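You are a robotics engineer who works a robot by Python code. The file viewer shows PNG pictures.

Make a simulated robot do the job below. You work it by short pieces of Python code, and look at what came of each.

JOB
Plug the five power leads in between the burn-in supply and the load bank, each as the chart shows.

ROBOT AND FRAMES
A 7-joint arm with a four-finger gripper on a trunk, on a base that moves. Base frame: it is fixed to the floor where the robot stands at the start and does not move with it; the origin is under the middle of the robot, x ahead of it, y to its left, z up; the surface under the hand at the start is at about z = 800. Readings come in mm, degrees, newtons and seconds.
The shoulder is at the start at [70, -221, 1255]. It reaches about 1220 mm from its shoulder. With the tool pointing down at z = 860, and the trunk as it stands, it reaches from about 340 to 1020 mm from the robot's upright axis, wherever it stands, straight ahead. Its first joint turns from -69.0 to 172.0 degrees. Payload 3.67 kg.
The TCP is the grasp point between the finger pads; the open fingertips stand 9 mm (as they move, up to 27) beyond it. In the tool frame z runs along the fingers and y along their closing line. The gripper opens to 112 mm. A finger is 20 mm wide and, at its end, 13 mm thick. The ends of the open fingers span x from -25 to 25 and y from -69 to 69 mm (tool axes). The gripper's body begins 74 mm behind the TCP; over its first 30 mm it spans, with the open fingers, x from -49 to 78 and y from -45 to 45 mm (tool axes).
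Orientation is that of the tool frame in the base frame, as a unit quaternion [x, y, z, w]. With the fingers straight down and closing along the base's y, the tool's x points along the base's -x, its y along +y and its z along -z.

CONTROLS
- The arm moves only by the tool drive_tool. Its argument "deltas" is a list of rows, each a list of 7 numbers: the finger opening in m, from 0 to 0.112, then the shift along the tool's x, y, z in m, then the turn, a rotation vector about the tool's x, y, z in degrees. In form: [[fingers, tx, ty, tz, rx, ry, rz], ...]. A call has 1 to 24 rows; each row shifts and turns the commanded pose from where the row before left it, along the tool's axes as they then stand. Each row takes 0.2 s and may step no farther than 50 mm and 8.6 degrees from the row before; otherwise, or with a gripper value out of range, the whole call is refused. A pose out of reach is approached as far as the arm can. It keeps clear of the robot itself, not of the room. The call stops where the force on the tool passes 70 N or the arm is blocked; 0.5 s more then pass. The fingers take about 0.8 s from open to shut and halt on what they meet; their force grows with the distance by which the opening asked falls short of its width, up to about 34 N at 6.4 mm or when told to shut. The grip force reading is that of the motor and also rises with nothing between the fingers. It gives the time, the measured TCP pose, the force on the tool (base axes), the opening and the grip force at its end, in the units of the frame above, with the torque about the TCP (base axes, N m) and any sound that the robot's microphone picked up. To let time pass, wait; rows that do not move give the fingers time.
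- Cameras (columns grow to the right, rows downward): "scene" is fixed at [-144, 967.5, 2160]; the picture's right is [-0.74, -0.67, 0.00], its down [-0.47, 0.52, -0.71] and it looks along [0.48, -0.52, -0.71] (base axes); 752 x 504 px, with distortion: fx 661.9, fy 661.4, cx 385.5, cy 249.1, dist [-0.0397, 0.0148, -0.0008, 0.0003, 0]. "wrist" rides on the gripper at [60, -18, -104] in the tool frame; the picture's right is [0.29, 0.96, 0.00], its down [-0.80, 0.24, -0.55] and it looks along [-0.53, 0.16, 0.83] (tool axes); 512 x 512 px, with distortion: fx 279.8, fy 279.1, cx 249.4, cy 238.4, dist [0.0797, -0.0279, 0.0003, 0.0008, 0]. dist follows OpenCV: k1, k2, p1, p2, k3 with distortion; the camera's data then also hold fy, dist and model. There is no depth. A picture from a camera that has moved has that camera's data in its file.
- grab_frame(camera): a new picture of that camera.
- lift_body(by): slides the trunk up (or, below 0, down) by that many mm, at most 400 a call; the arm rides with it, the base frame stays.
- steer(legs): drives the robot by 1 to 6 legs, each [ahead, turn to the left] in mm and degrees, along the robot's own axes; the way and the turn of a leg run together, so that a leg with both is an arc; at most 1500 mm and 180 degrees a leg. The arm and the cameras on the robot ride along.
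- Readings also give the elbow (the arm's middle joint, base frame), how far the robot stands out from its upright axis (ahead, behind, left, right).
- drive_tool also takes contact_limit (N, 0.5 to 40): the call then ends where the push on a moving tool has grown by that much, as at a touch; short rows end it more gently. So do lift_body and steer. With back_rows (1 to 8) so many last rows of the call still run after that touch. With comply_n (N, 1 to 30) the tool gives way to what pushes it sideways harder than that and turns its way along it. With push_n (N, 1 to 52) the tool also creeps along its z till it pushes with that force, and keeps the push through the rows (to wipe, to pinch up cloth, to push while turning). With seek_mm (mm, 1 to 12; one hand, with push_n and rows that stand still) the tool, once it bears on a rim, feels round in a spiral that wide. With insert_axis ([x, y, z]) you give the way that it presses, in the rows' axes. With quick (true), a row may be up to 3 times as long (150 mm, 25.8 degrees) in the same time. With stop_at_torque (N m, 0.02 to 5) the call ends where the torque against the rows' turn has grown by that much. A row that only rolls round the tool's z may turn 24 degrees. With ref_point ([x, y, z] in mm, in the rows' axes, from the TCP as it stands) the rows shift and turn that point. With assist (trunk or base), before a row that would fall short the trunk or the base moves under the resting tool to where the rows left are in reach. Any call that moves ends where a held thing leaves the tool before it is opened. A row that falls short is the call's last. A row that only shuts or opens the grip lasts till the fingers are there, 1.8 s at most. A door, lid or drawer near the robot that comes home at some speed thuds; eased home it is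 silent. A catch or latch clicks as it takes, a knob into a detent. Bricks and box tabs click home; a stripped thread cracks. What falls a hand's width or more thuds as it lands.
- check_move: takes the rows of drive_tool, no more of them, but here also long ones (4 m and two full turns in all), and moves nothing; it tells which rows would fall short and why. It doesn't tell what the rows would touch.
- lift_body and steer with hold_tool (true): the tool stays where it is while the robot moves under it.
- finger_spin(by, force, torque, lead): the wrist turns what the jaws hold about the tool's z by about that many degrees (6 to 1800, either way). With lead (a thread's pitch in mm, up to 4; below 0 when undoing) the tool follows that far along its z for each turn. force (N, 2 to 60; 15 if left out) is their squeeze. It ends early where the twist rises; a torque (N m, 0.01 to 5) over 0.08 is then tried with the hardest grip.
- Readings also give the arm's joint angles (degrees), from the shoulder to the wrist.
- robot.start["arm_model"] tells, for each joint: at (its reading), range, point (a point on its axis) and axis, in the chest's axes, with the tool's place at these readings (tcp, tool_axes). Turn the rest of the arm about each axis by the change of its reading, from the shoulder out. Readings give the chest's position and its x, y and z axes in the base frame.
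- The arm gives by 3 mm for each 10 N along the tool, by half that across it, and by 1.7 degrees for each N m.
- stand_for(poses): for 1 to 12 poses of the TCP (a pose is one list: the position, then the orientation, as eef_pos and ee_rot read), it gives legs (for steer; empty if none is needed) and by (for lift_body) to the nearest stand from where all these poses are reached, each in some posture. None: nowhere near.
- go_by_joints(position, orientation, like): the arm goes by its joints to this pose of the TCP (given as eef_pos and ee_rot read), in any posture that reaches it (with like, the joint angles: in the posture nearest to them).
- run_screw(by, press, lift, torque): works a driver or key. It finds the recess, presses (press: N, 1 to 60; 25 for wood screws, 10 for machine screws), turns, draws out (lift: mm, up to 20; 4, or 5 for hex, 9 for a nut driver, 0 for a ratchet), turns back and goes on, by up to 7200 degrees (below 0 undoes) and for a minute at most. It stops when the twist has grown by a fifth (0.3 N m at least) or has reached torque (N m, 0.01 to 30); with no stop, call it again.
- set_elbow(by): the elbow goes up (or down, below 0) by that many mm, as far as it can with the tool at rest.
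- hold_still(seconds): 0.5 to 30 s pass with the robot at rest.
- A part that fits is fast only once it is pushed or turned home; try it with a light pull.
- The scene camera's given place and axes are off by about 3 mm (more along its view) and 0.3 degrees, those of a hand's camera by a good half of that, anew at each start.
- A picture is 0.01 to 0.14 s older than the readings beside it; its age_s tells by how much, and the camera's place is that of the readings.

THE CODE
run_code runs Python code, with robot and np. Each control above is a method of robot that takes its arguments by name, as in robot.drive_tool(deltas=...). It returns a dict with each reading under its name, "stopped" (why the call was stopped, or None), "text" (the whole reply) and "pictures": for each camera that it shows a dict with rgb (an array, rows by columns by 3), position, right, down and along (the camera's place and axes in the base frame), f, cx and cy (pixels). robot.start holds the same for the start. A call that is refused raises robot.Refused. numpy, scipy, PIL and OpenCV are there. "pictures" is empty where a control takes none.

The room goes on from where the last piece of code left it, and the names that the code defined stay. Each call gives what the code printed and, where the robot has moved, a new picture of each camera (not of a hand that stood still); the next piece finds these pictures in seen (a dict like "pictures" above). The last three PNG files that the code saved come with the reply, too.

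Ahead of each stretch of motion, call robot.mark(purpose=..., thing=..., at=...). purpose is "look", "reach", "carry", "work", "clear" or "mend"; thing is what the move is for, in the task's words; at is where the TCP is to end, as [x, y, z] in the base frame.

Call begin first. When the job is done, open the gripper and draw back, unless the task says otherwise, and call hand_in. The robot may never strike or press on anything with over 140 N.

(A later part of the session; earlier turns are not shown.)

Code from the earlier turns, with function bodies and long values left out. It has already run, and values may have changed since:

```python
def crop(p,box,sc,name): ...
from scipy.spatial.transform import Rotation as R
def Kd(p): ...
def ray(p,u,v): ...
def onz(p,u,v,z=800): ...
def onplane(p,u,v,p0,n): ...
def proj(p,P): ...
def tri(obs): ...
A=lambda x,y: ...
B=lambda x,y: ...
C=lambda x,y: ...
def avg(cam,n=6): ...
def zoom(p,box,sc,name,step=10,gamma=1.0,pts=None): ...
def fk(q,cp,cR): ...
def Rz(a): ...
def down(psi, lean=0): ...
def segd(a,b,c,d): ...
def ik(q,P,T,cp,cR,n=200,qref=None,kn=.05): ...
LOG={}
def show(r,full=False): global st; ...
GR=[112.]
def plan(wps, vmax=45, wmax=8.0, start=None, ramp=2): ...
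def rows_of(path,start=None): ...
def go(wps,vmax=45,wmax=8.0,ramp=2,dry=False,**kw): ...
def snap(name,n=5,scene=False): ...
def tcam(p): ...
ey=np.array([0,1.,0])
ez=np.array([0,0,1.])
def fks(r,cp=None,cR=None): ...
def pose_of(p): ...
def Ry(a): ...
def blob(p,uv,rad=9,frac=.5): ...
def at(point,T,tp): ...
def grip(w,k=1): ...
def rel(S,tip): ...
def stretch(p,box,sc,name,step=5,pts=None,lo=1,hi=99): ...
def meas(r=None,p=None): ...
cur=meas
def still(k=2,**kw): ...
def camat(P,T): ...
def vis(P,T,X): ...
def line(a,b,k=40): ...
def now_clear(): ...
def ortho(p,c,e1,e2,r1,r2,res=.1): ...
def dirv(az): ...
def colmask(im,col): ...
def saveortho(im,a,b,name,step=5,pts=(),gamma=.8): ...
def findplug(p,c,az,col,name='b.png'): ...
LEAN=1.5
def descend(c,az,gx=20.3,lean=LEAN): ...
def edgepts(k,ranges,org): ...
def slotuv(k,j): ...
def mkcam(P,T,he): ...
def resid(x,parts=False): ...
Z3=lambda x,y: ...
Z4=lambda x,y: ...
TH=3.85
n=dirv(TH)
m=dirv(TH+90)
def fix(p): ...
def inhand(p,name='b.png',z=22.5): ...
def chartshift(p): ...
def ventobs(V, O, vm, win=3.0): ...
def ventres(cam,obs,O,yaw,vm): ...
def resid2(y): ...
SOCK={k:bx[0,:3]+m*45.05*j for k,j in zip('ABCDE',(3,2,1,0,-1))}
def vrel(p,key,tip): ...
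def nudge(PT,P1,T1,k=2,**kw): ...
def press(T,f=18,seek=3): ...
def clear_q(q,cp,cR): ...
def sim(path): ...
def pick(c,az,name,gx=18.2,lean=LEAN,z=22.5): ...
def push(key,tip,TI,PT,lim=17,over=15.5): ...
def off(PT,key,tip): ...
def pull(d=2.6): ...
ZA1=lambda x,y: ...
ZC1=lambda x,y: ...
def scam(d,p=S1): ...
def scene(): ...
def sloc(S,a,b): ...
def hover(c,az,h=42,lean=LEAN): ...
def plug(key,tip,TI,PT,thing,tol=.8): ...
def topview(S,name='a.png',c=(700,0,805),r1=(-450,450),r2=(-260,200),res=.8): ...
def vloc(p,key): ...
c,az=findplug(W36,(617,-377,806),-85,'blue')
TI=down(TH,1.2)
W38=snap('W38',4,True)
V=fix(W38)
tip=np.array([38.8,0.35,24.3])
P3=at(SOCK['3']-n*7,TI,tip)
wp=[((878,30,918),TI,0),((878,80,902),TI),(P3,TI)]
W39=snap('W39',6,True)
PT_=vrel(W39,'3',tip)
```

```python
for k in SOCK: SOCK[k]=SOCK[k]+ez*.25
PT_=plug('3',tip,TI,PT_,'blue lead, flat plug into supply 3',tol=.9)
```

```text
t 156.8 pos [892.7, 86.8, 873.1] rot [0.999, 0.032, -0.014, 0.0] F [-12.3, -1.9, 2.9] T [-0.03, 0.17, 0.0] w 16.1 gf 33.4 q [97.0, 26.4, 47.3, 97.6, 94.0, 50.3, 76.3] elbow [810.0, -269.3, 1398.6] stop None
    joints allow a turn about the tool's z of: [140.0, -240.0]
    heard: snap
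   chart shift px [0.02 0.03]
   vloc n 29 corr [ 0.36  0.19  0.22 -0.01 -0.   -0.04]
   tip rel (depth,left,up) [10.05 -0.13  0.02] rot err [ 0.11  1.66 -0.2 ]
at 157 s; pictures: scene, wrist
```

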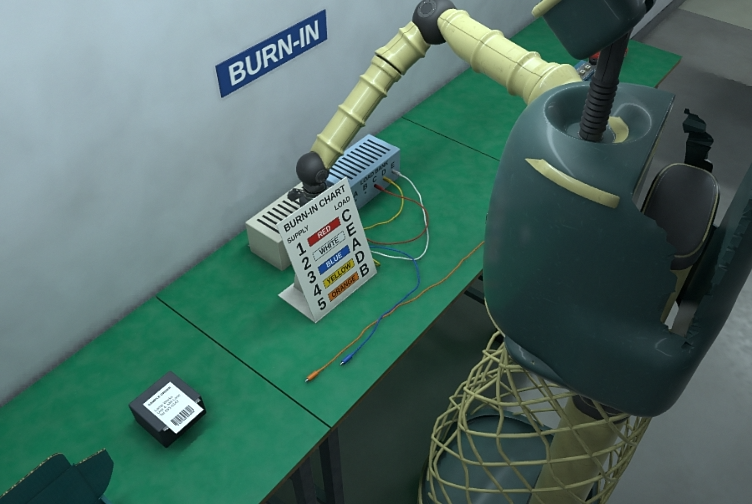

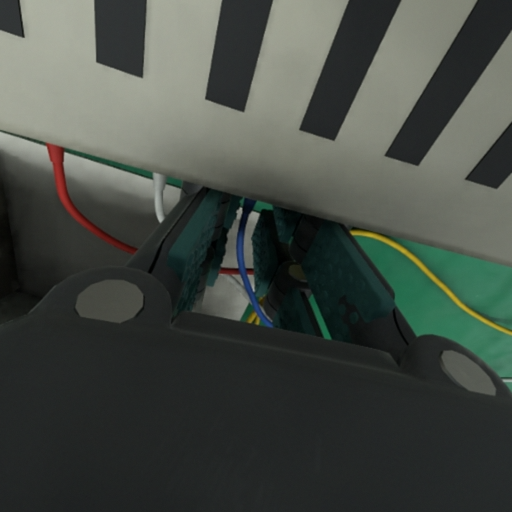

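```python
r=pull(6.4);PT_=vrel(snap('pl3',4),'3',tip)
Sx=scene();topview(Sx,'c.png',(580,320,805),(-120,100),(-50,50),.2)
P,T=cur();Ph,Th=hover((569,311),88,36)
wp=[(P+[-3,0,55],down(TH,1.5),28),((900,200,970),down(20,LEAN)),((860,385,965),down(52,LEAN)),((690,385,925),down(78,LEAN),25),(Ph,Th,21.5)]
if off(PT_,'3',tip)[0]>9.6 and sim(plan(wp))>15:
    robot.mark(purpose='clear',thing='blue lead, flat plug',at=wp[0][0].tolist())
    grip(28)
    robot.mark(purpose='reach',thing='blue lead, round plug',at=(Ph-ez*36).tolist())
    go(wp)
    W40=snap('W40',6,True);chartshift(LOG['W40_s'])
    c,az=findplug(W40,(571,311,805),88,'blue')
```

```text
t 158.3 pos [892.4, 86.7, 872.7] rot [0.999, 0.032, -0.008, -0.002] F [3.7, 0.5, 2.5] T [-0.01, -0.15, -0.02] w 16.1 gf 33.8 q [97.2, 26.4, 47.0, 98.2, 92.7, 49.8, 77.4] elbow [811.9, -274.1, 1401.7] stop None
    mean force: [3.24, 0.02, 2.44]
    joints allow a turn about the tool's z of: [90.0, -250.0]
   vloc n 29 corr [ 0.54 -0.35  0.4  -0.01 -0.01 -0.05]
   tip rel (depth,left,up) [10.04 -0.12  0.08] rot err [ 0.25  0.9  -0.17]
   sim: rows 20 min clearance forearm,ball,hand [38.72 31.72 25.68] end [142.83 183.06 109.67] q [ 94.  -3.  52. 112.  79.  54.  42.] elbow [ 789.  -10. 1380.]
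t 159.3 pos [892.1, 87.3, 871.2] rot [0.999, 0.033, -0.009, -0.002] F [0.2, -0.7, -0.8] T [-0.01, -0.02, 0.01] w 28.0 gf 0.1 q [97.2, 26.4, 47.0, 98.3, 92.7, 49.7, 77.4] elbow [812.1, -271.5, 1401.4] stop None
    mean force: [-0.03, 0.2, 0.1]
    joints allow a turn about the tool's z of: [130.0, -250.0]
t 163.8 pos [569.0, 293.4, 864.6] rot [0.721, 0.693, -0.012, 0.011] F [-0.1, -0.6, 0.0] T [0.02, 0.04, 0.01] w 21.9 gf 0.1 q [94.3, -2.6, 51.6, 112.3, 79.4, 54.1, 42.0] elbow [788.9, -11.6, 1382.6] stop None
    joints allow a turn about the tool's z of: [160.0, -210.0]
   n 20 err [ 1.24 -0.83  1.18] [-0.28  0.08 -0.22]
   chart shift px [-0.    0.15]
   plug centre [570.76 309.12 805.  ] az 91.5 len 27.0 width 11.8
at 164 s; pictures: scene, wrist, c.png, b.png
```

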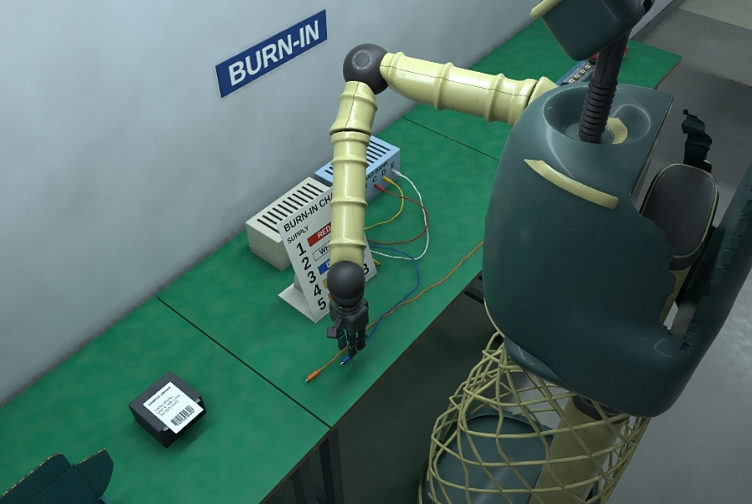

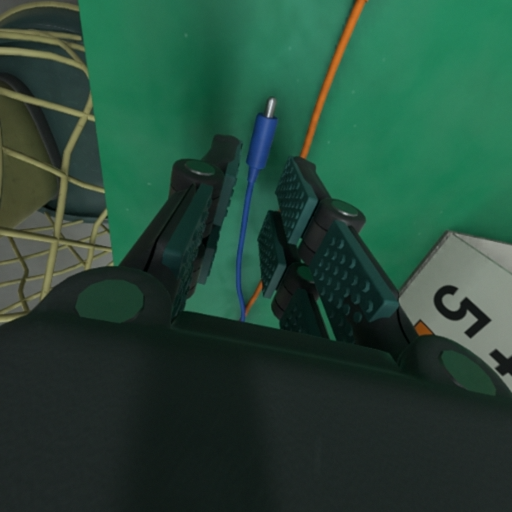

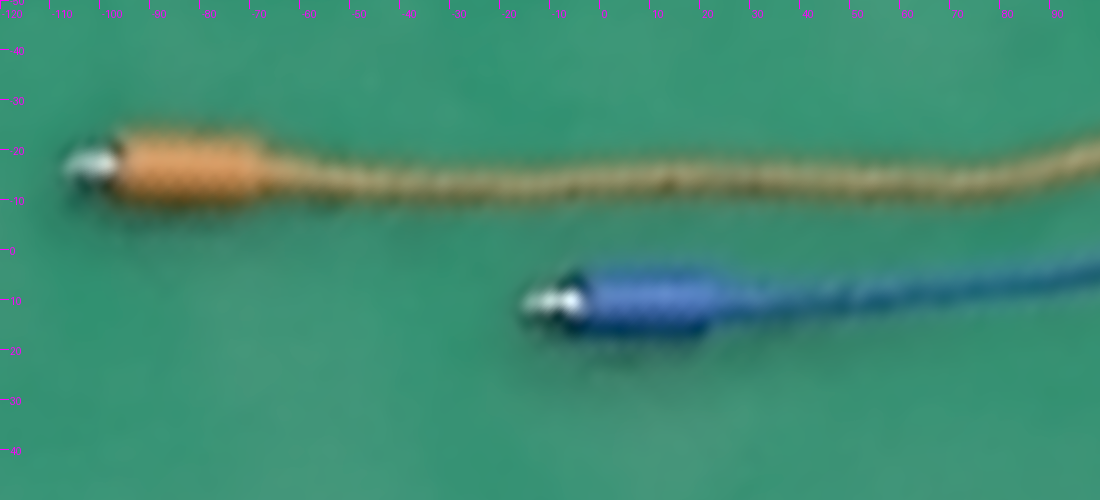

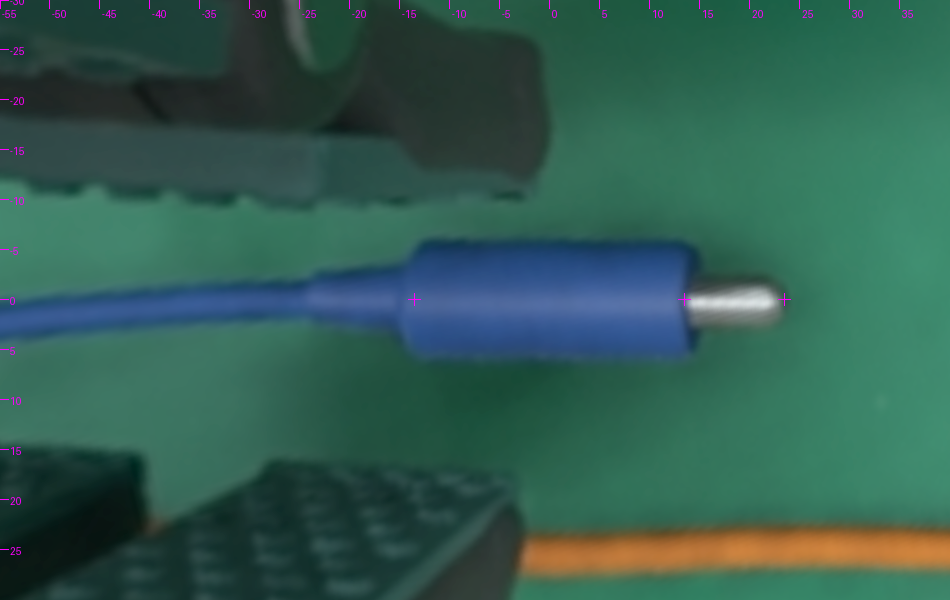

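```python
GR[0]=18.5
W41=pick(c+np.array([-1.2,0,0]),89.5,'W41',gx=18.2,z=22.8)
```

```text
t 166.3 pos [569.2, 293.3, 827.9] rot [0.711, 0.704, -0.008, 0.009] F [0.7, -1.1, 1.6] T [0.01, -0.01, 0.03] w 18.0 gf 0.1 q [91.5, -3.7, 49.3, 110.0, 76.4, 52.6, 41.4] elbow [786.7, -1.1, 1353.9] stop stopped in row 9: the force on the tool changed by as much as was asked; the commanded pose now lies on the row's line, as far along as the tool got
    joints allow a turn about the tool's z of: [180.0, -210.0]
    stopped in row 9: the force on the tool changed by as much as was asked; the commanded pose now lies on the row's line, as far along as the tool got
   n 9 err [-0.59  0.52  3.37] [ 0.11 -0.09 -0.08]
   touch [568.82 292.16 827.84]
t 166.8 pos [569.3, 293.2, 827.9] rot [0.711, 0.704, -0.008, 0.009] F [-0.4, -0.6, 0.6] T [0.03, 0.02, 0.01] w 12.1 gf 33.8 q [91.5, -3.6, 49.3, 110.0, 76.4, 52.5, 41.3] elbow [786.7, -1.1, 1353.9] stop None
    mean force: [-0.27, -0.61, 0.82]
    joints allow a turn about the tool's z of: [180.0, -210.0]
   grip at [569.1  292.14 827.85] up in tool [ -1.36   0.06 -57.28]
at 167 s; pictures: scene, wrist, b.png
```

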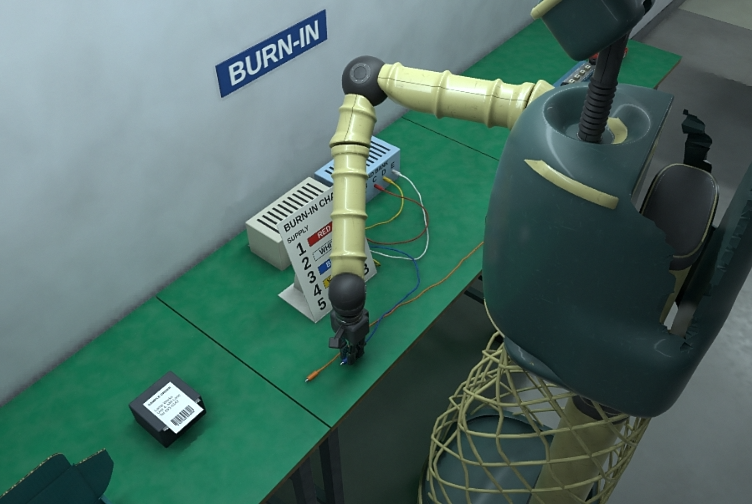

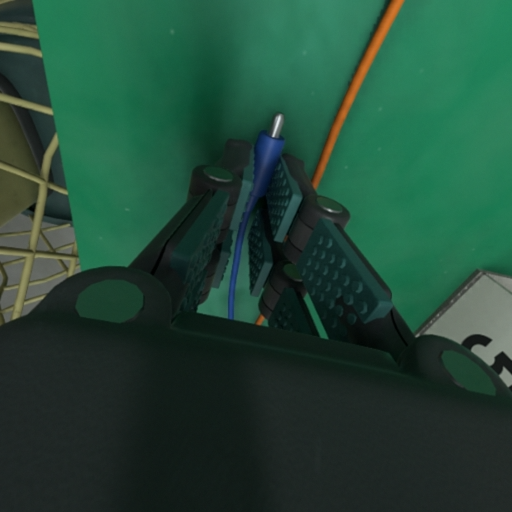

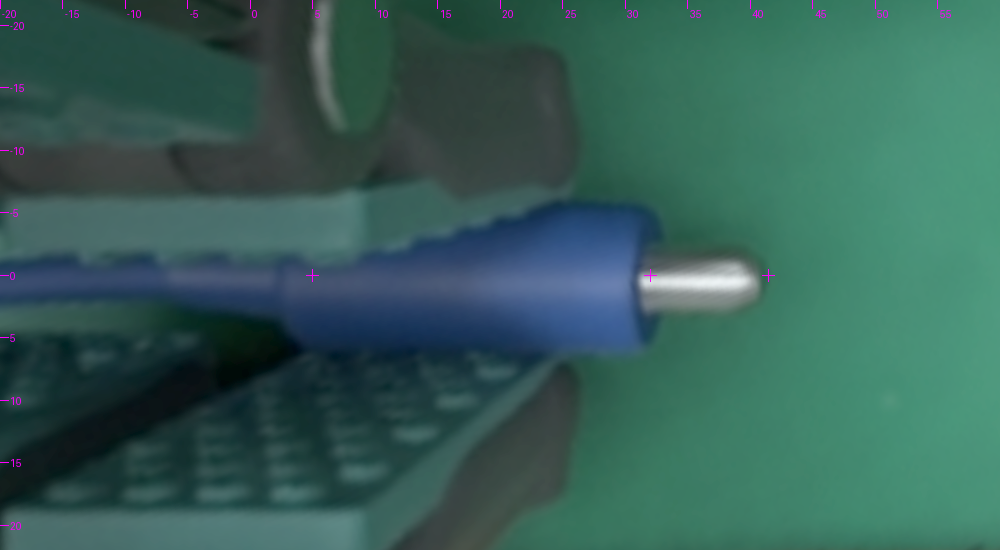

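```python
tip=np.array([40.9,0.35,22.7]);TI=down(TH,1.35);PA=at(SOCK['A']-n*10,TI,tip)
robot.mark(purpose='carry',thing='blue lead, round plug to load A',at=PA.tolist())
wp=[((576,268,890),down(86,1.3),0),((625,60,955),down(66,1.3)),((715,-135,950),down(38,1.3)),((820,-125,905),down(10,1.3)),(PA-n*14,TI),(PA,TI)]
if sim(plan(wp,42))>15: go(wp,vmax=42)
W42=snap('W42',6,True);PT_=vrel(W42,'A',tip);inhand(W42,z=22.8)
Za=zoom(LOG['W42_s'],(290,130,490,390),4,'a.png',step=20)
```

```text
sim: rows 21 min clearance forearm,ball,hand [116.53 109.53  75.63] end [121.26 114.26 109.79] q [103.  44.  38. 107.  89.  47.  68.] elbow [ 753. -425. 1425.]
t 171.5 pos [886.5, -102.0, 869.5] rot [0.999, 0.032, -0.014, 0.002] F [0.5, 0.7, 0.3] T [0.03, 0.04, 0.0] w 12.1 gf 33.9 q [102.9, 43.0, 37.9, 106.2, 89.5, 46.8, 67.8] elbow [755.9, -421.2, 1423.9] stop None
    joints allow a turn about the tool's z of: [100.0, -240.0]
   n 21 err [ 0.42  1.89 -1.9 ] [-0.19  0.25 -0.13]
   vloc n 3 corr [ 0.19  0.12 -0.02 -0.    0.    0.  ]
   tip rel (depth,left,up) [-7.95  2.   -2.31] rot err [-0.18  1.62 -0.13]
at 171 s; pictures: scene, wrist, b.png, a.png
```

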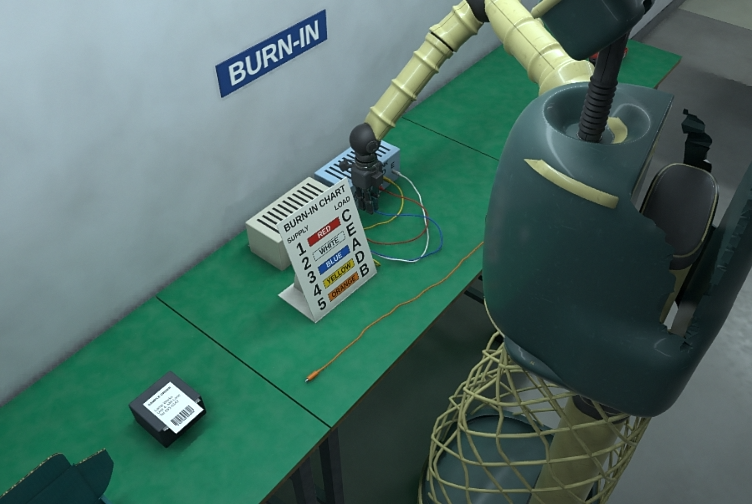

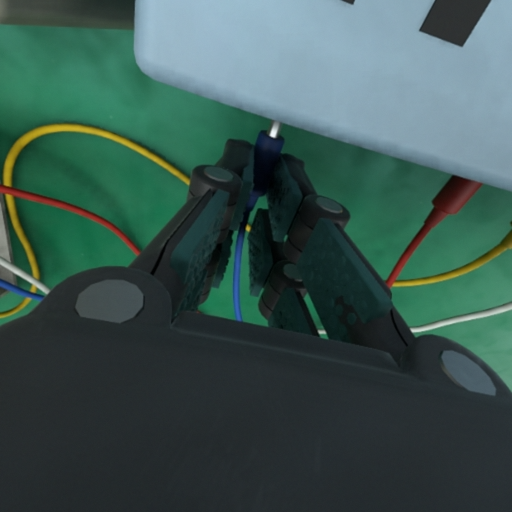

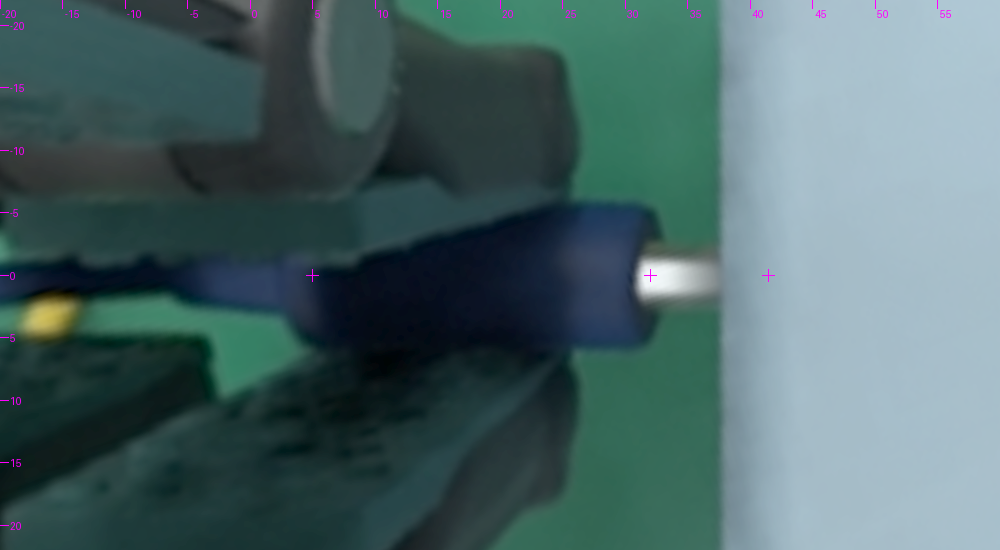

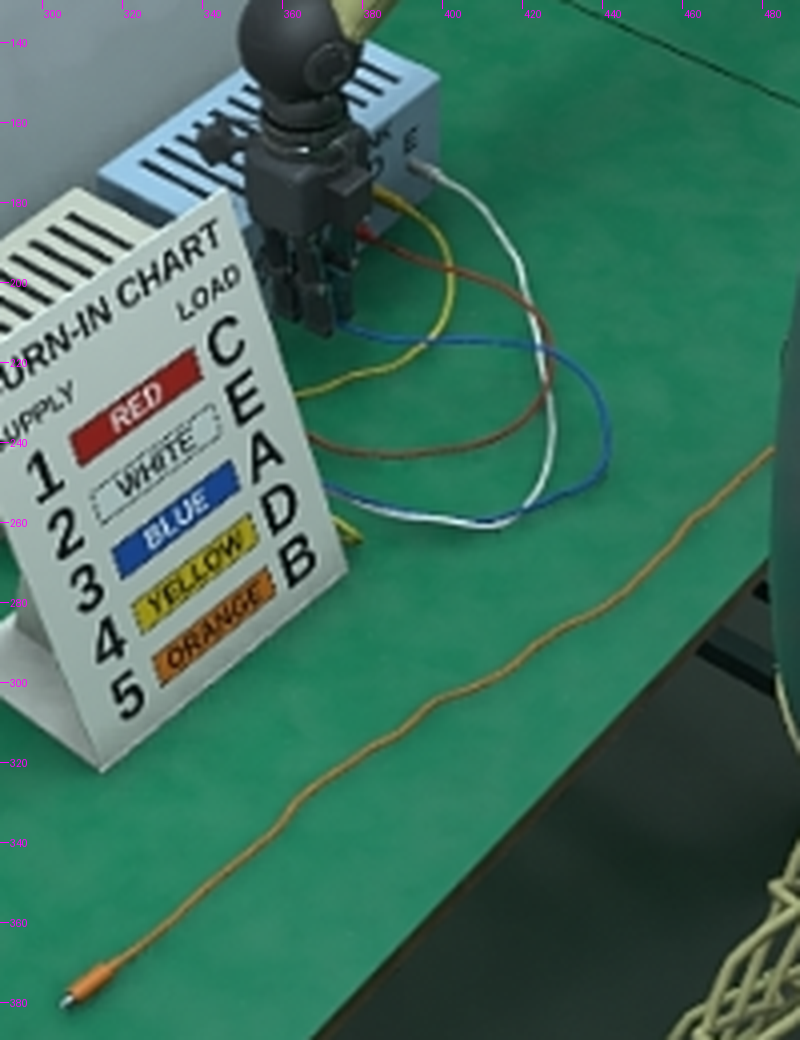

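```python
def plug(key,tip,TI,PT,thing,tol=.9):
    robot.mark(purpose='work',thing=thing,at=at(SOCK[key]+n*10,TI,tip).tolist())
    for i in range(2):
        e=off(PT,key,tip)
        if abs(e[1:]).max()<=tol+.4*i:break
        T=PT[1] if np.degrees(R.from_matrix(PT[1]@TI.T).magnitude())<.7 else TI
        nudge(PT,at(SOCK[key]-n*2.5+.25*(m*e[1]+ez*e[2]),T,tip),T);PT=vrel(snap('al'+key+str(i),5),key,tip)
    push(key,tip,TI,PT)
    p=snap('in'+key,5,True);chartshift(LOG['in'+key+'_s']);return vrel(p,key,tip)
tip=np.array([40.8,0.15,22.6])
PT_=plug('A',tip,TI,PT_,'blue lead, round plug into load A')
```

```text
t 172.1 pos [892.3, -104.9, 872.9] rot [0.999, 0.033, -0.014, 0.002] F [-1.0, -0.1, -0.2] T [0.0, -0.02, 0.02] w 12.1 gf 33.7 q [103.0, 43.2, 38.1, 105.5, 90.3, 47.1, 66.6] elbow [755.7, -417.9, 1426.7] stop None
    joints allow a turn about the tool's z of: [100.0, -230.0]
   vloc n 10 corr [ 0.4   0.86  0.1  -0.01  0.   -0.  ]
   tip rel (depth,left,up) [-2.36 -0.19  0.96] rot err [-0.19  1.68 -0.07]
t 174.9 pos [903.8, -103.5, 872.2] rot [0.999, 0.033, -0.017, 0.002] F [-14.1, -0.9, 5.4] T [-0.03, 0.19, 0.0] w 12.1 gf 33.6 q [102.4, 42.5, 38.8, 103.3, 92.4, 47.5, 64.3] elbow [756.5, -414.8, 1425.9] stop None
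    joints allow a turn about the tool's z of: [110.0, -230.0]
    heard: snap
   chart shift px [0.03 0.02]
   vloc n 18 corr [ 0.75  0.71 -0.28  0.01  0.02  0.01]
   tip rel (depth,left,up) [ 9.93  0.74 -0.5 ] rot err [-0.16  2.03 -0.05]
at 175 s; pictures: scene, wrist
```

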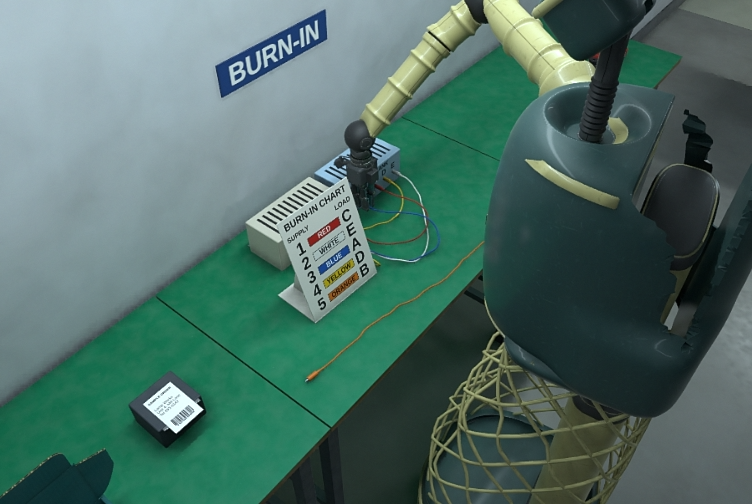

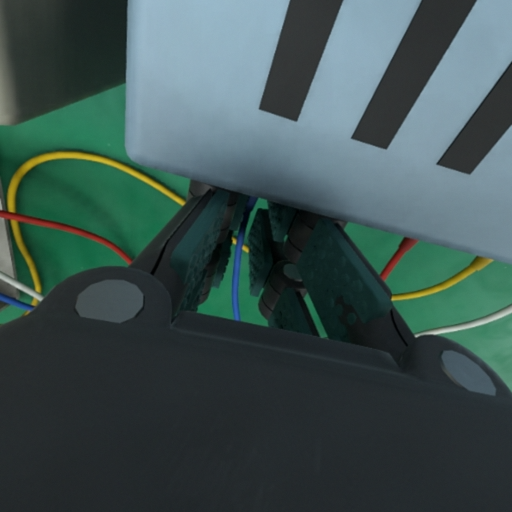

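```python
pull(6.5);PT_=vrel(snap('plA',4),'A',tip)
P,T=cur();Ph,Th=hover((568,-290),-90)
wp=[(P+[-6,0,45],down(TH,1.5),28),((750,-215,935),down(-42,LEAN)),(Ph,Th,28)]
sim(plan(wp));sim(plan(wp+[(Ph-ez*42,)]));go(wp+[(Ph-ez*42,)],dry=True);
```

```text
t 176.4 pos [903.6, -103.4, 871.8] rot [0.999, 0.032, -0.013, 0.002] F [1.5, -1.0, 2.8] T [-0.04, -0.1, -0.02] w 12.1 gf 33.4 q [102.6, 42.6, 38.5, 103.9, 91.3, 47.0, 65.4] elbow [757.2, -420.0, 1429.1] stop None
    mean force: [0.66, -1.02, 2.82]
    joints allow a turn about the tool's z of: [150.0, -230.0]
   vloc n 17 corr [ 0.39  0.8  -0.13 -0.    0.   -0.  ]
   tip rel (depth,left,up) [ 9.84  0.77 -0.26] rot err [-0.15  1.47 -0.14]
   sim: rows 16 min clearance forearm,ball,hand [129.44 122.44 110.82] end [355.99 348.99 307.94] q [108.  86.  22. 142.  47.  59. 169.] elbow [ 468. -672. 1349.]
   sim: rows 17 min clearance forearm,ball,hand [129.45 122.45 110.79] end [347.68 340.68 303.31] q [ 81.  84.  44. 138.  43.  56. 172.] elbow [ 491. -663. 1328.]
17 rows every row is in reach
at 176 s; pictures: scene, wrist
```

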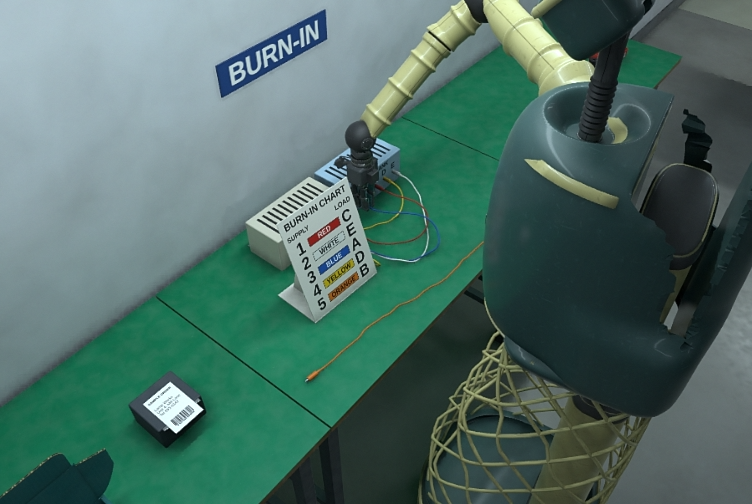

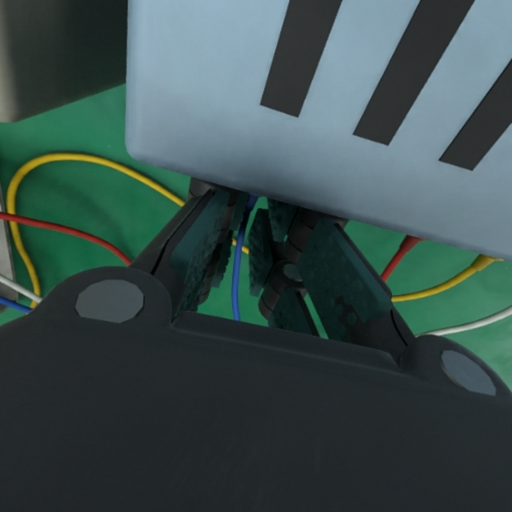

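```python
pull(0.8);PT_=vrel(snap('plA2',4),'A',tip)
if off(PT_,'A',tip)[0]>9.6:
    P,T=cur();Ph,Th=hover((568,-290),-89,36)
    wp=[(P+[-6,0,45],down(TH,1.5),28),((750,-215,935),down(-42,LEAN)),(Ph,Th,28)]
    robot.mark(purpose='clear',thing='blue lead, round plug',at=wp[0][0].tolist())
    grip(28)
    robot.mark(purpose='reach',thing='orange lead, flat plug',at=(Ph-ez*36).tolist())
    go(wp)
    W43=snap('W43',6,True)
    c,az=findplug(W43,(568,-290,806),-90,'orange')
```

```text
t 177.5 pos [903.6, -103.5, 871.8] rot [0.999, 0.032, -0.012, 0.002] F [3.1, 0.3, 1.1] T [-0.03, -0.09, 0.04] w 12.1 gf 33.9 q [102.6, 42.6, 38.5, 103.9, 91.2, 47.0, 65.4] elbow [757.2, -420.0, 1429.1] stop None
    mean force: [3.1, 0.15, 0.93]
    joints allow a turn about the tool's z of: [150.0, -230.0]
   vloc n 17 corr [ 0.22  0.73 -0.1  -0.    0.    0.01]
   tip rel (depth,left,up) [ 9.88  0.73 -0.31] rot err [-0.15  1.42 -0.08]
t 178.1 pos [901.6, -104.7, 870.6] rot [0.999, 0.032, -0.012, 0.002] F [-0.1, 0.2, 0.3] T [0.05, -0.03, 0.0] w 27.5 gf 0.0 q [102.6, 42.7, 38.4, 104.0, 91.1, 46.9, 65.5] elbow [758.6, -416.7, 1423.6] stop None
    mean force: [1.25, 0.38, 0.38]
    joints allow a turn about the tool's z of: [150.0, -230.0]
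t 181.8 pos [566.6, -273.1, 863.3] rot [0.715, -0.699, -0.011, -0.01] F [-0.3, -0.7, 0.3] T [-0.01, 0.01, -0.04] w 27.5 gf 0.0 q [108.9, 86.0, 20.3, 141.3, 47.2, 58.2, 168.3] elbow [471.2, -673.3, 1347.7] stop None
    joints allow a turn about the tool's z of: [0.0, -360.0]
   n 16 err [-0.29 -1.24  0.93] [0.19 0.01 0.29]
   plug centre [ 567.2  -289.28  806.  ] az -92.5 len 27.2 width 16.6
at 182 s; pictures: scene, wrist, b.png
```

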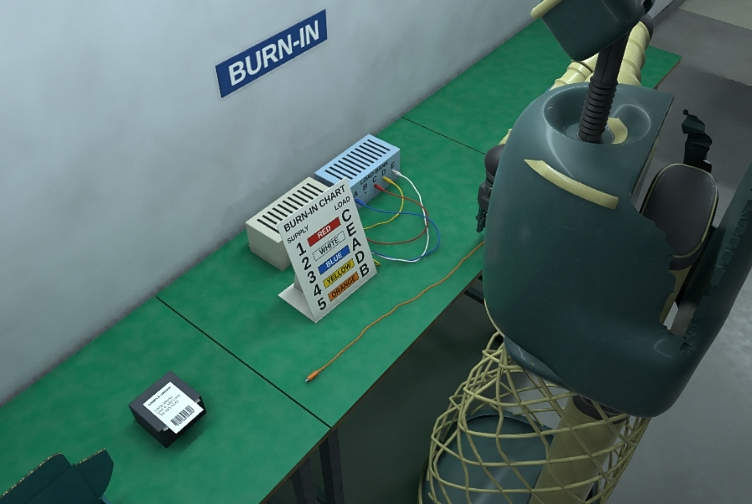

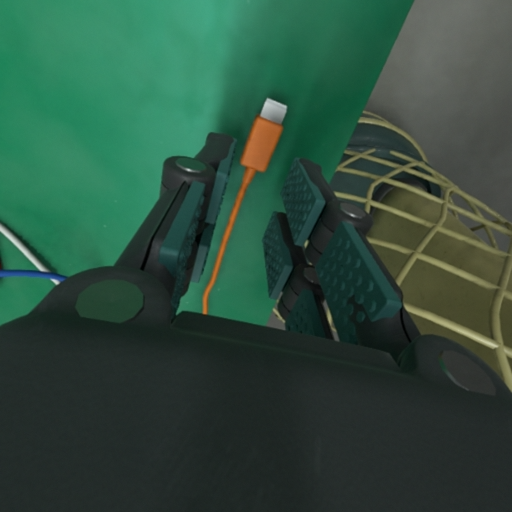

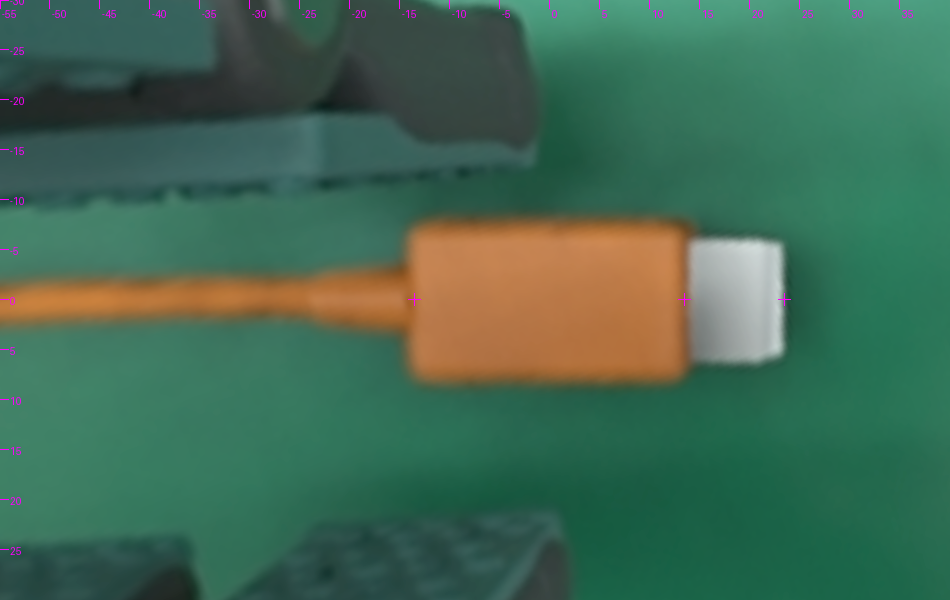

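```python
W44=pick(c,-89.5,'W44',gx=18.5,lean=1.5)
```

```text
t 184.3 pos [568.3, -271.8, 828.9] rot [0.709, -0.705, -0.01, -0.006] F [0.9, 0.4, 2.1] T [-0.01, -0.03, 0.05] w 27.5 gf 0.6 q [86.1, 82.9, 39.3, 138.1, 43.9, 56.2, 172.4] elbow [495.3, -661.5, 1328.5] stop stopped in row 9: the force on the tool changed by as much as was asked; the commanded pose now lies on the row's line, as far along as the tool got
    joints allow a turn about the tool's z of: [0.0, -360.0]
    stopped in row 9: the force on the tool changed by as much as was asked; the commanded pose now lies on the row's line, as far along as the tool got
   n 9 err [0.66 0.04 3.99] [-0.19  0.25 -0.17]
   touch [ 567.71 -271.46  828.47]
t 185.1 pos [567.2, -271.4, 827.5] rot [0.709, -0.705, -0.011, -0.006] F [0.2, 0.1, 0.5] T [0.01, -0.03, 0.0] w 16.4 gf 33.2 q [86.0, 82.9, 39.2, 138.2, 43.7, 56.2, 172.5] elbow [500.1, -658.9, 1328.4] stop None
    mean force: [0.22, -0.32, 0.93]
    joints allow a turn about the tool's z of: [0.0, -360.0]
   grip at [ 566.91 -271.18  827.87] up in tool [ -1.36   0.32 -57.28]
at 185 s; pictures: scene, wrist, b.png
```

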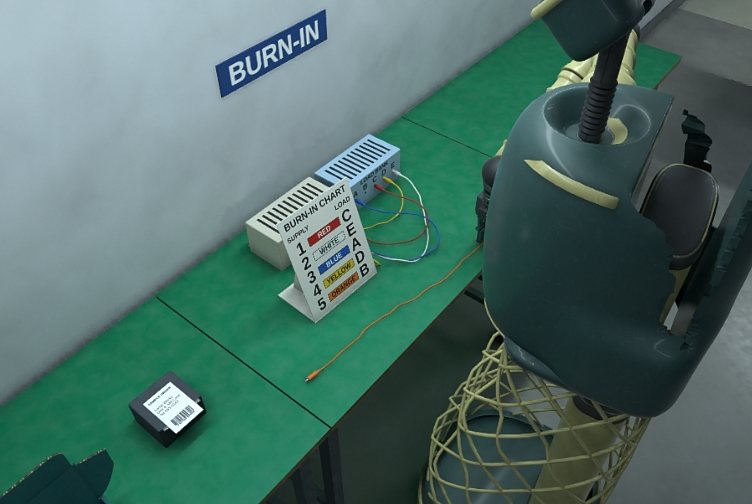

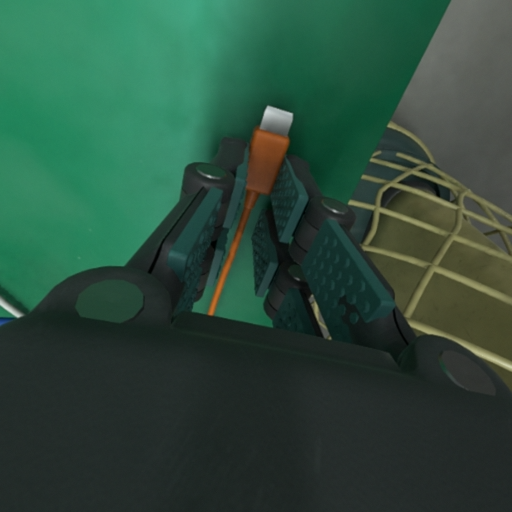

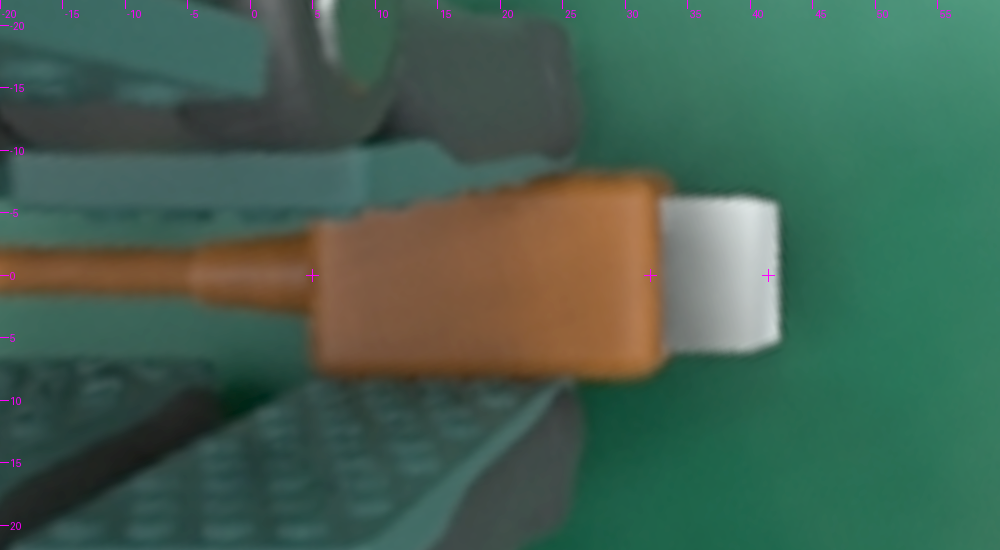

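```python
tip=np.array([42.2,0.2,24.2]);TI=down(TH,1.35);P5=at(SOCK['5']-n*9,TI,tip)
robot.mark(purpose='carry',thing='orange lead, flat plug to supply 5',at=P5.tolist())
wp=[((585,-250,888),down(-79,1.3),0),((730,-135,945),down(-40,1.3)),((850,-45,932),down(-8,1.3)),((874,-10,902),TI),(P5,TI)]
if sim(plan(wp,40))>15: go(wp,vmax=40)
W45=snap('W45',6,True);PT_=vrel(W45,'5',tip);inhand(W45);chartshift(LOG['W45_s'])
Za=zoom(LOG['W45_s'],(290,130,490,390),4,'a.png',step=20)
```

```text
sim: rows 17 min clearance forearm,ball,hand [38.85 31.85 21.87] end [38.85 31.85 34.11] q [ 92.  40.  55. 105.  84.  57.  74.] elbow [ 773. -390. 1361.]
t 189.1 pos [879.5, -5.2, 874.7] rot [0.999, 0.034, -0.008, -0.002] F [0.5, 0.5, 0.0] T [0.02, -0.01, 0.03] w 16.0 gf 34.0 q [93.8, 39.9, 52.9, 105.1, 84.3, 55.9, 75.0] elbow [773.3, -386.7, 1369.4] stop None
    joints allow a turn about the tool's z of: [100.0, -240.0]
   n 17 err [ 0.31 -0.13  0.69] [ 0.28 -0.42  0.07]
   vloc n 3 corr [ 0.45 -0.42  0.15  0.   -0.   -0.01]
   tip rel (depth,left,up) [-6.67 -0.24  0.96] rot err [0.26 0.91 0.07]
   chart shift px [0.04 0.02]
at 189 s; pictures: scene, wrist, b.png, a.png
```

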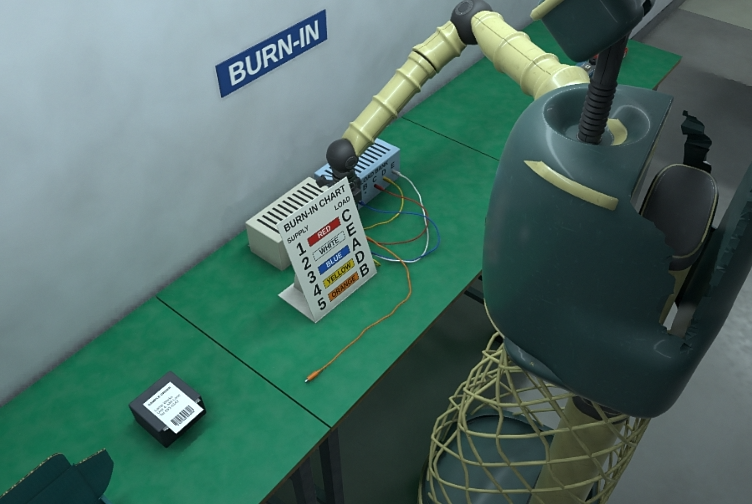

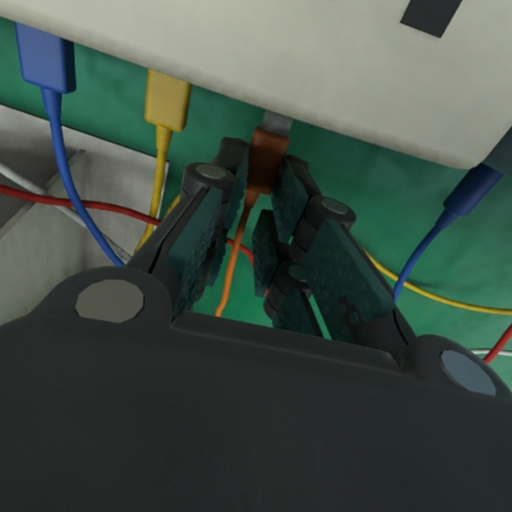

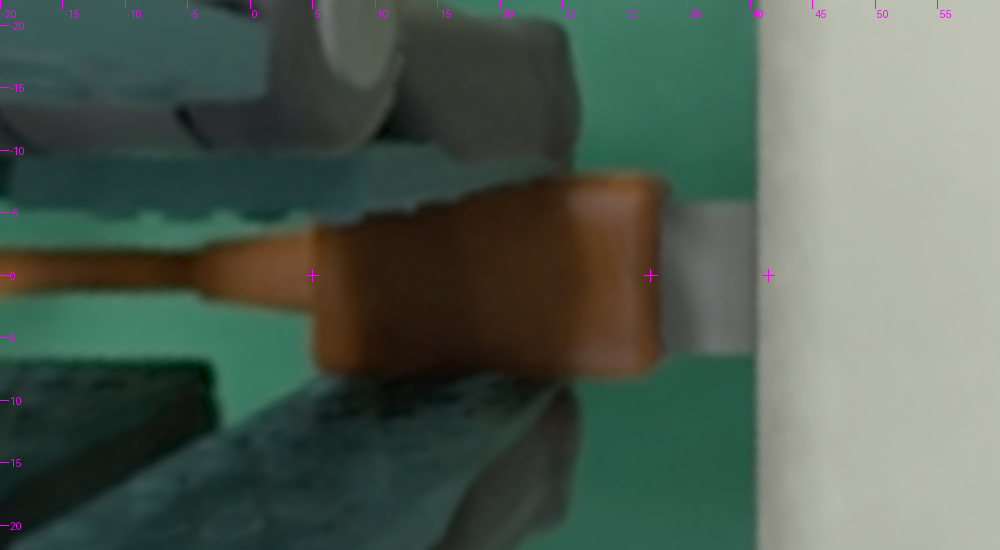

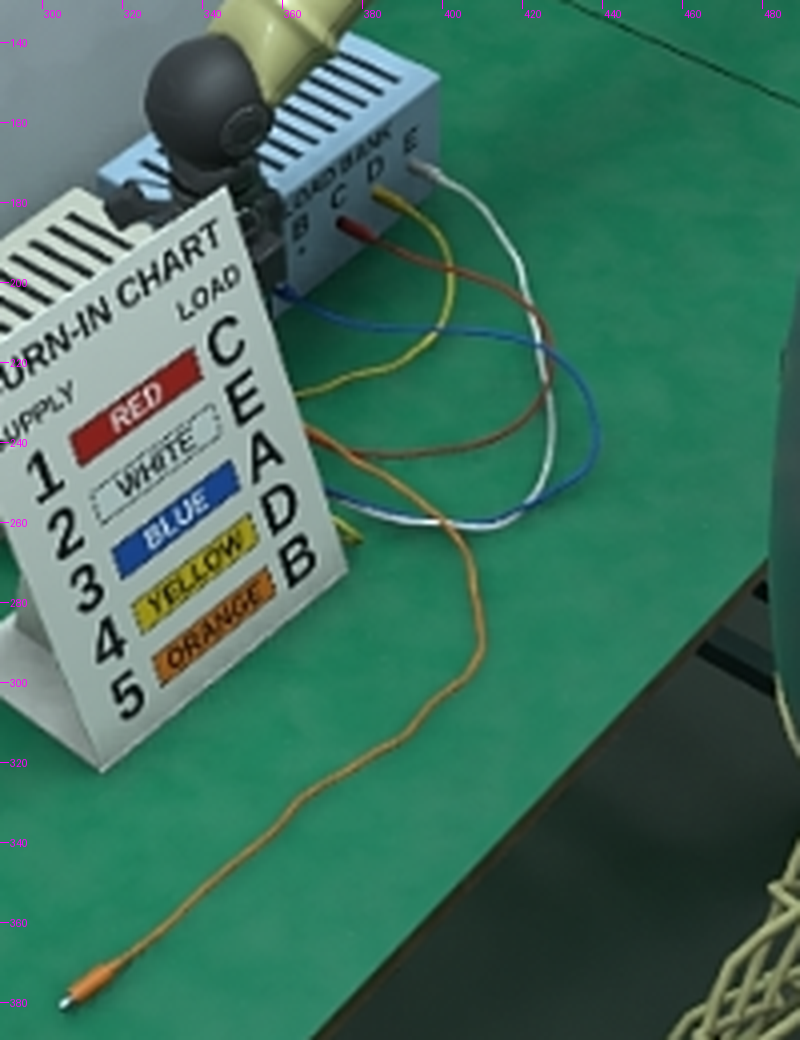

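```python
tip=np.array([42.1,0.35,24.2])
PT_=plug('5',tip,TI,PT_,'orange lead, flat plug into supply 5')
```

```text
t 190.0 pos [883.2, -5.1, 874.2] rot [0.999, 0.034, -0.009, -0.001] F [-0.8, -0.3, -1.5] T [-0.01, -0.01, -0.01] w 16.0 gf 34.3 q [93.7, 39.6, 53.0, 104.5, 84.7, 55.9, 74.5] elbow [774.9, -386.4, 1367.1] stop None
    joints allow a turn about the tool's z of: [100.0, -240.0]
   vloc n 5 corr [ 0.47 -0.46 -0.19  0.01  0.01 -0.01]
   tip rel (depth,left,up) [-3.33  0.04  0.23] rot err [0.19 1.02 0.08]
t 193.1 pos [897.0, -4.4, 873.1] rot [0.999, 0.035, -0.013, -0.002] F [-13.7, -0.8, 3.1] T [0.01, 0.22, 0.01] w 16.0 gf 34.2 q [92.8, 39.3, 54.1, 102.1, 86.3, 56.6, 71.9] elbow [775.2, -383.1, 1363.8] stop None
    joints allow a turn about the tool's z of: [100.0, -240.0]
    heard: snap
   chart shift px [0.03 0.03]
   vloc n 20 corr [ 0.14 -0.22 -0.11  0.02  0.01 -0.07]
   tip rel (depth,left,up) [10.03 -0.2   0.2 ] rot err [0.2  1.52 0.11]
at 193 s; pictures: scene, wrist
```

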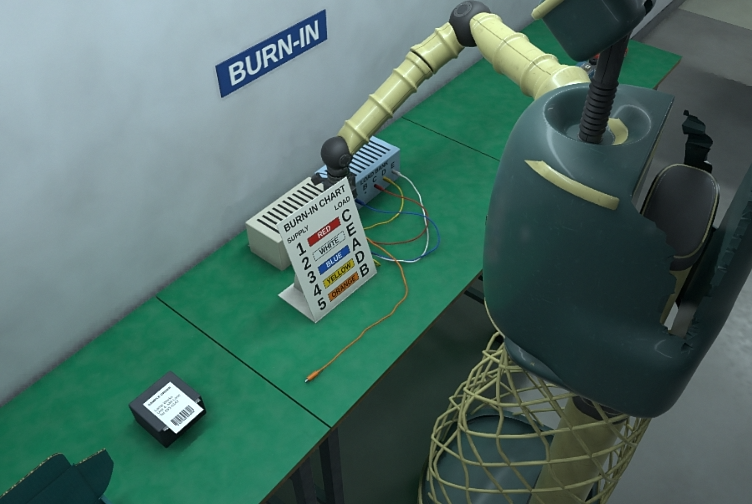

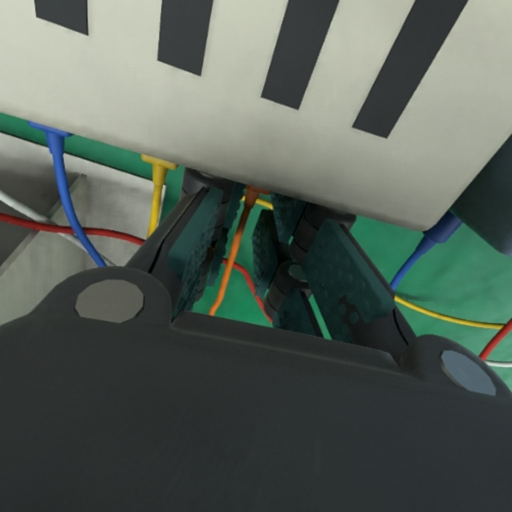

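```python
r=pull(6.7);PT_=vrel(snap('pl5',4),'5',tip)
Sx=scene();topview(Sx,'c.png',(597,402,805),(-60,100),(-40,40),.2)
P,T=cur();Ph,Th=hover((597,402),88,40)
wpL=[(P+[-3,0,55],down(TH,1.5),28),((900,180,975),down(20,LEAN)),((860,385,975),down(52,LEAN)),((700,410,935),down(78,LEAN)),(Ph,Th)]
wpR=[(P+[-5,-2,48],down(TH,1.5),28),((815,-58,945),down(22,LEAN)),((670,-10,945),down(50,LEAN)),((615,220,915),down(78,LEAN)),(Ph,Th)]
for w in(wpL,wpR): sim(plan(w+[(Ph-ez*40,)]))
```

```text
t 194.6 pos [896.7, -4.1, 872.8] rot [0.999, 0.032, -0.009, 0.003] F [4.4, -1.3, 0.3] T [-0.01, -0.14, -0.02] w 16.0 gf 34.1 q [93.1, 39.2, 53.8, 102.6, 85.4, 56.6, 73.2] elbow [776.5, -381.2, 1366.5] stop None
    mean force: [3.64, -1.19, 0.42]
    joints allow a turn about the tool's z of: [100.0, -240.0]
   vloc n 20 corr [ 0.23 -0.53 -0.32  0.03  0.01 -0.  ]
   tip rel (depth,left,up) [10.02 -0.24  0.35] rot err [-0.17  1.   -0.13]
   sim: rows 22 min clearance forearm,ball,hand [52.13 45.13 24.18] end [ 98.58 172.69 108.76] q [85. -6. 57. 97. 81. 60. 32.] elbow [ 775.   20. 1300.]
   sim: rows 21 min clearance forearm,ball,hand [52.79 45.79 13.71] end [ 95.17 172.69 108.76] q [84. -5. 58. 97. 80. 62. 32.] elbow [ 776.   15. 1292.]
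at 195 s; pictures: scene, wrist, c.png
```

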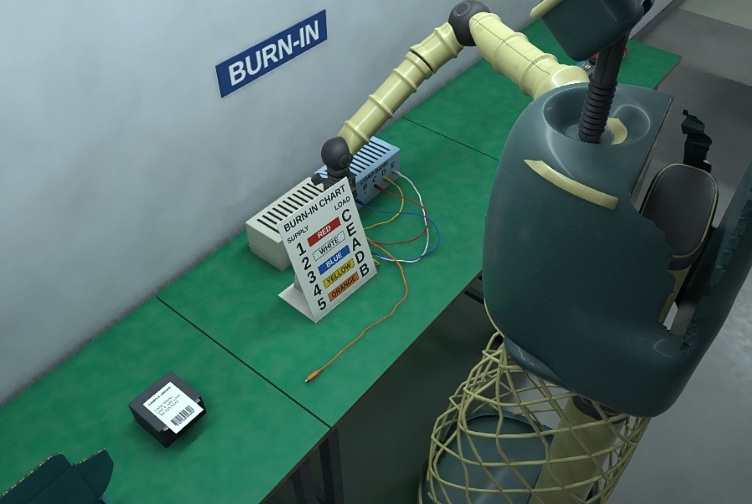

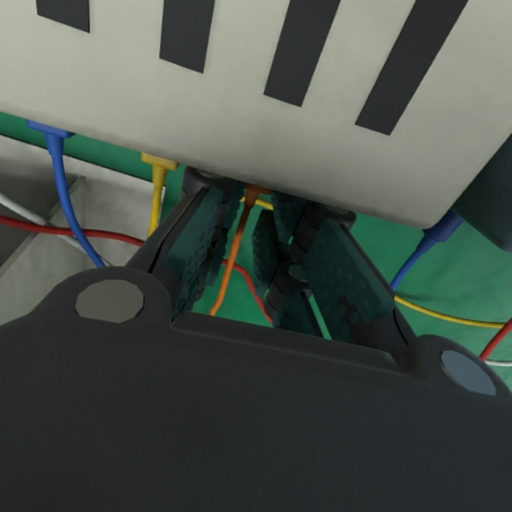

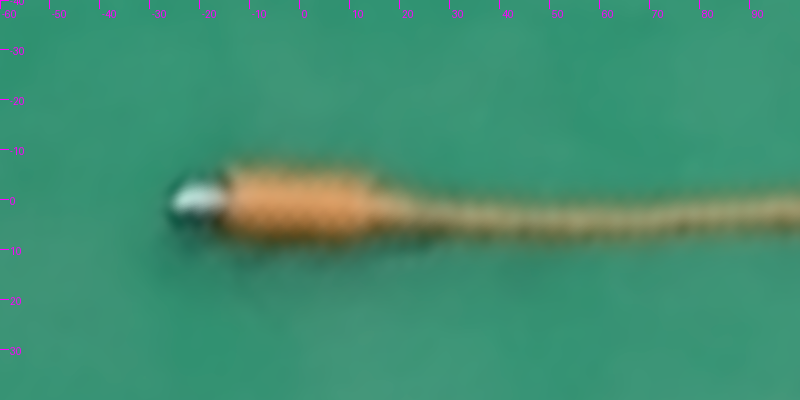

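```python
robot.mark(purpose='clear',thing='orange lead, flat plug',at=wpL[0][0].tolist())
grip(28)
robot.mark(purpose='reach',thing='orange lead, round plug',at=(Ph-ez*40).tolist())
go(wpL)
W46=snap('W46',6,True);chartshift(LOG['W46_s'])
c,az=findplug(W46,(597,402,805),88,'orange')
```

```text
t 196.1 pos [895.0, -2.2, 872.9] rot [0.999, 0.032, -0.009, 0.003] F [0.1, 0.7, 0.0] T [0.02, 0.02, 0.01] w 28.2 gf 0.0 q [93.0, 39.1, 53.8, 102.5, 85.5, 56.6, 73.2] elbow [778.5, -379.5, 1364.0] stop None
    mean force: [0.51, -0.48, -0.49]
    joints allow a turn about the tool's z of: [100.0, -240.0]
t 200.7 pos [595.7, 380.2, 869.1] rot [0.718, 0.696, -0.008, 0.007] F [0.0, 0.2, -0.4] T [0.01, 0.01, 0.0] w 28.2 gf 0.0 q [88.3, -4.9, 59.5, 100.6, 82.7, 61.6, 32.7] elbow [778.9, 10.2, 1329.7] stop None
    joints allow a turn about the tool's z of: [140.0, -200.0]
   n 21 err [-0.99 -3.75  1.89] [0.29 0.01 0.24]
   chart shift px [ 0.29 -0.01]
   plug centre [596.49 401.46 805.  ] az 87.4 len 27.2 width 12.0
at 201 s; pictures: scene, wrist, b.png
```

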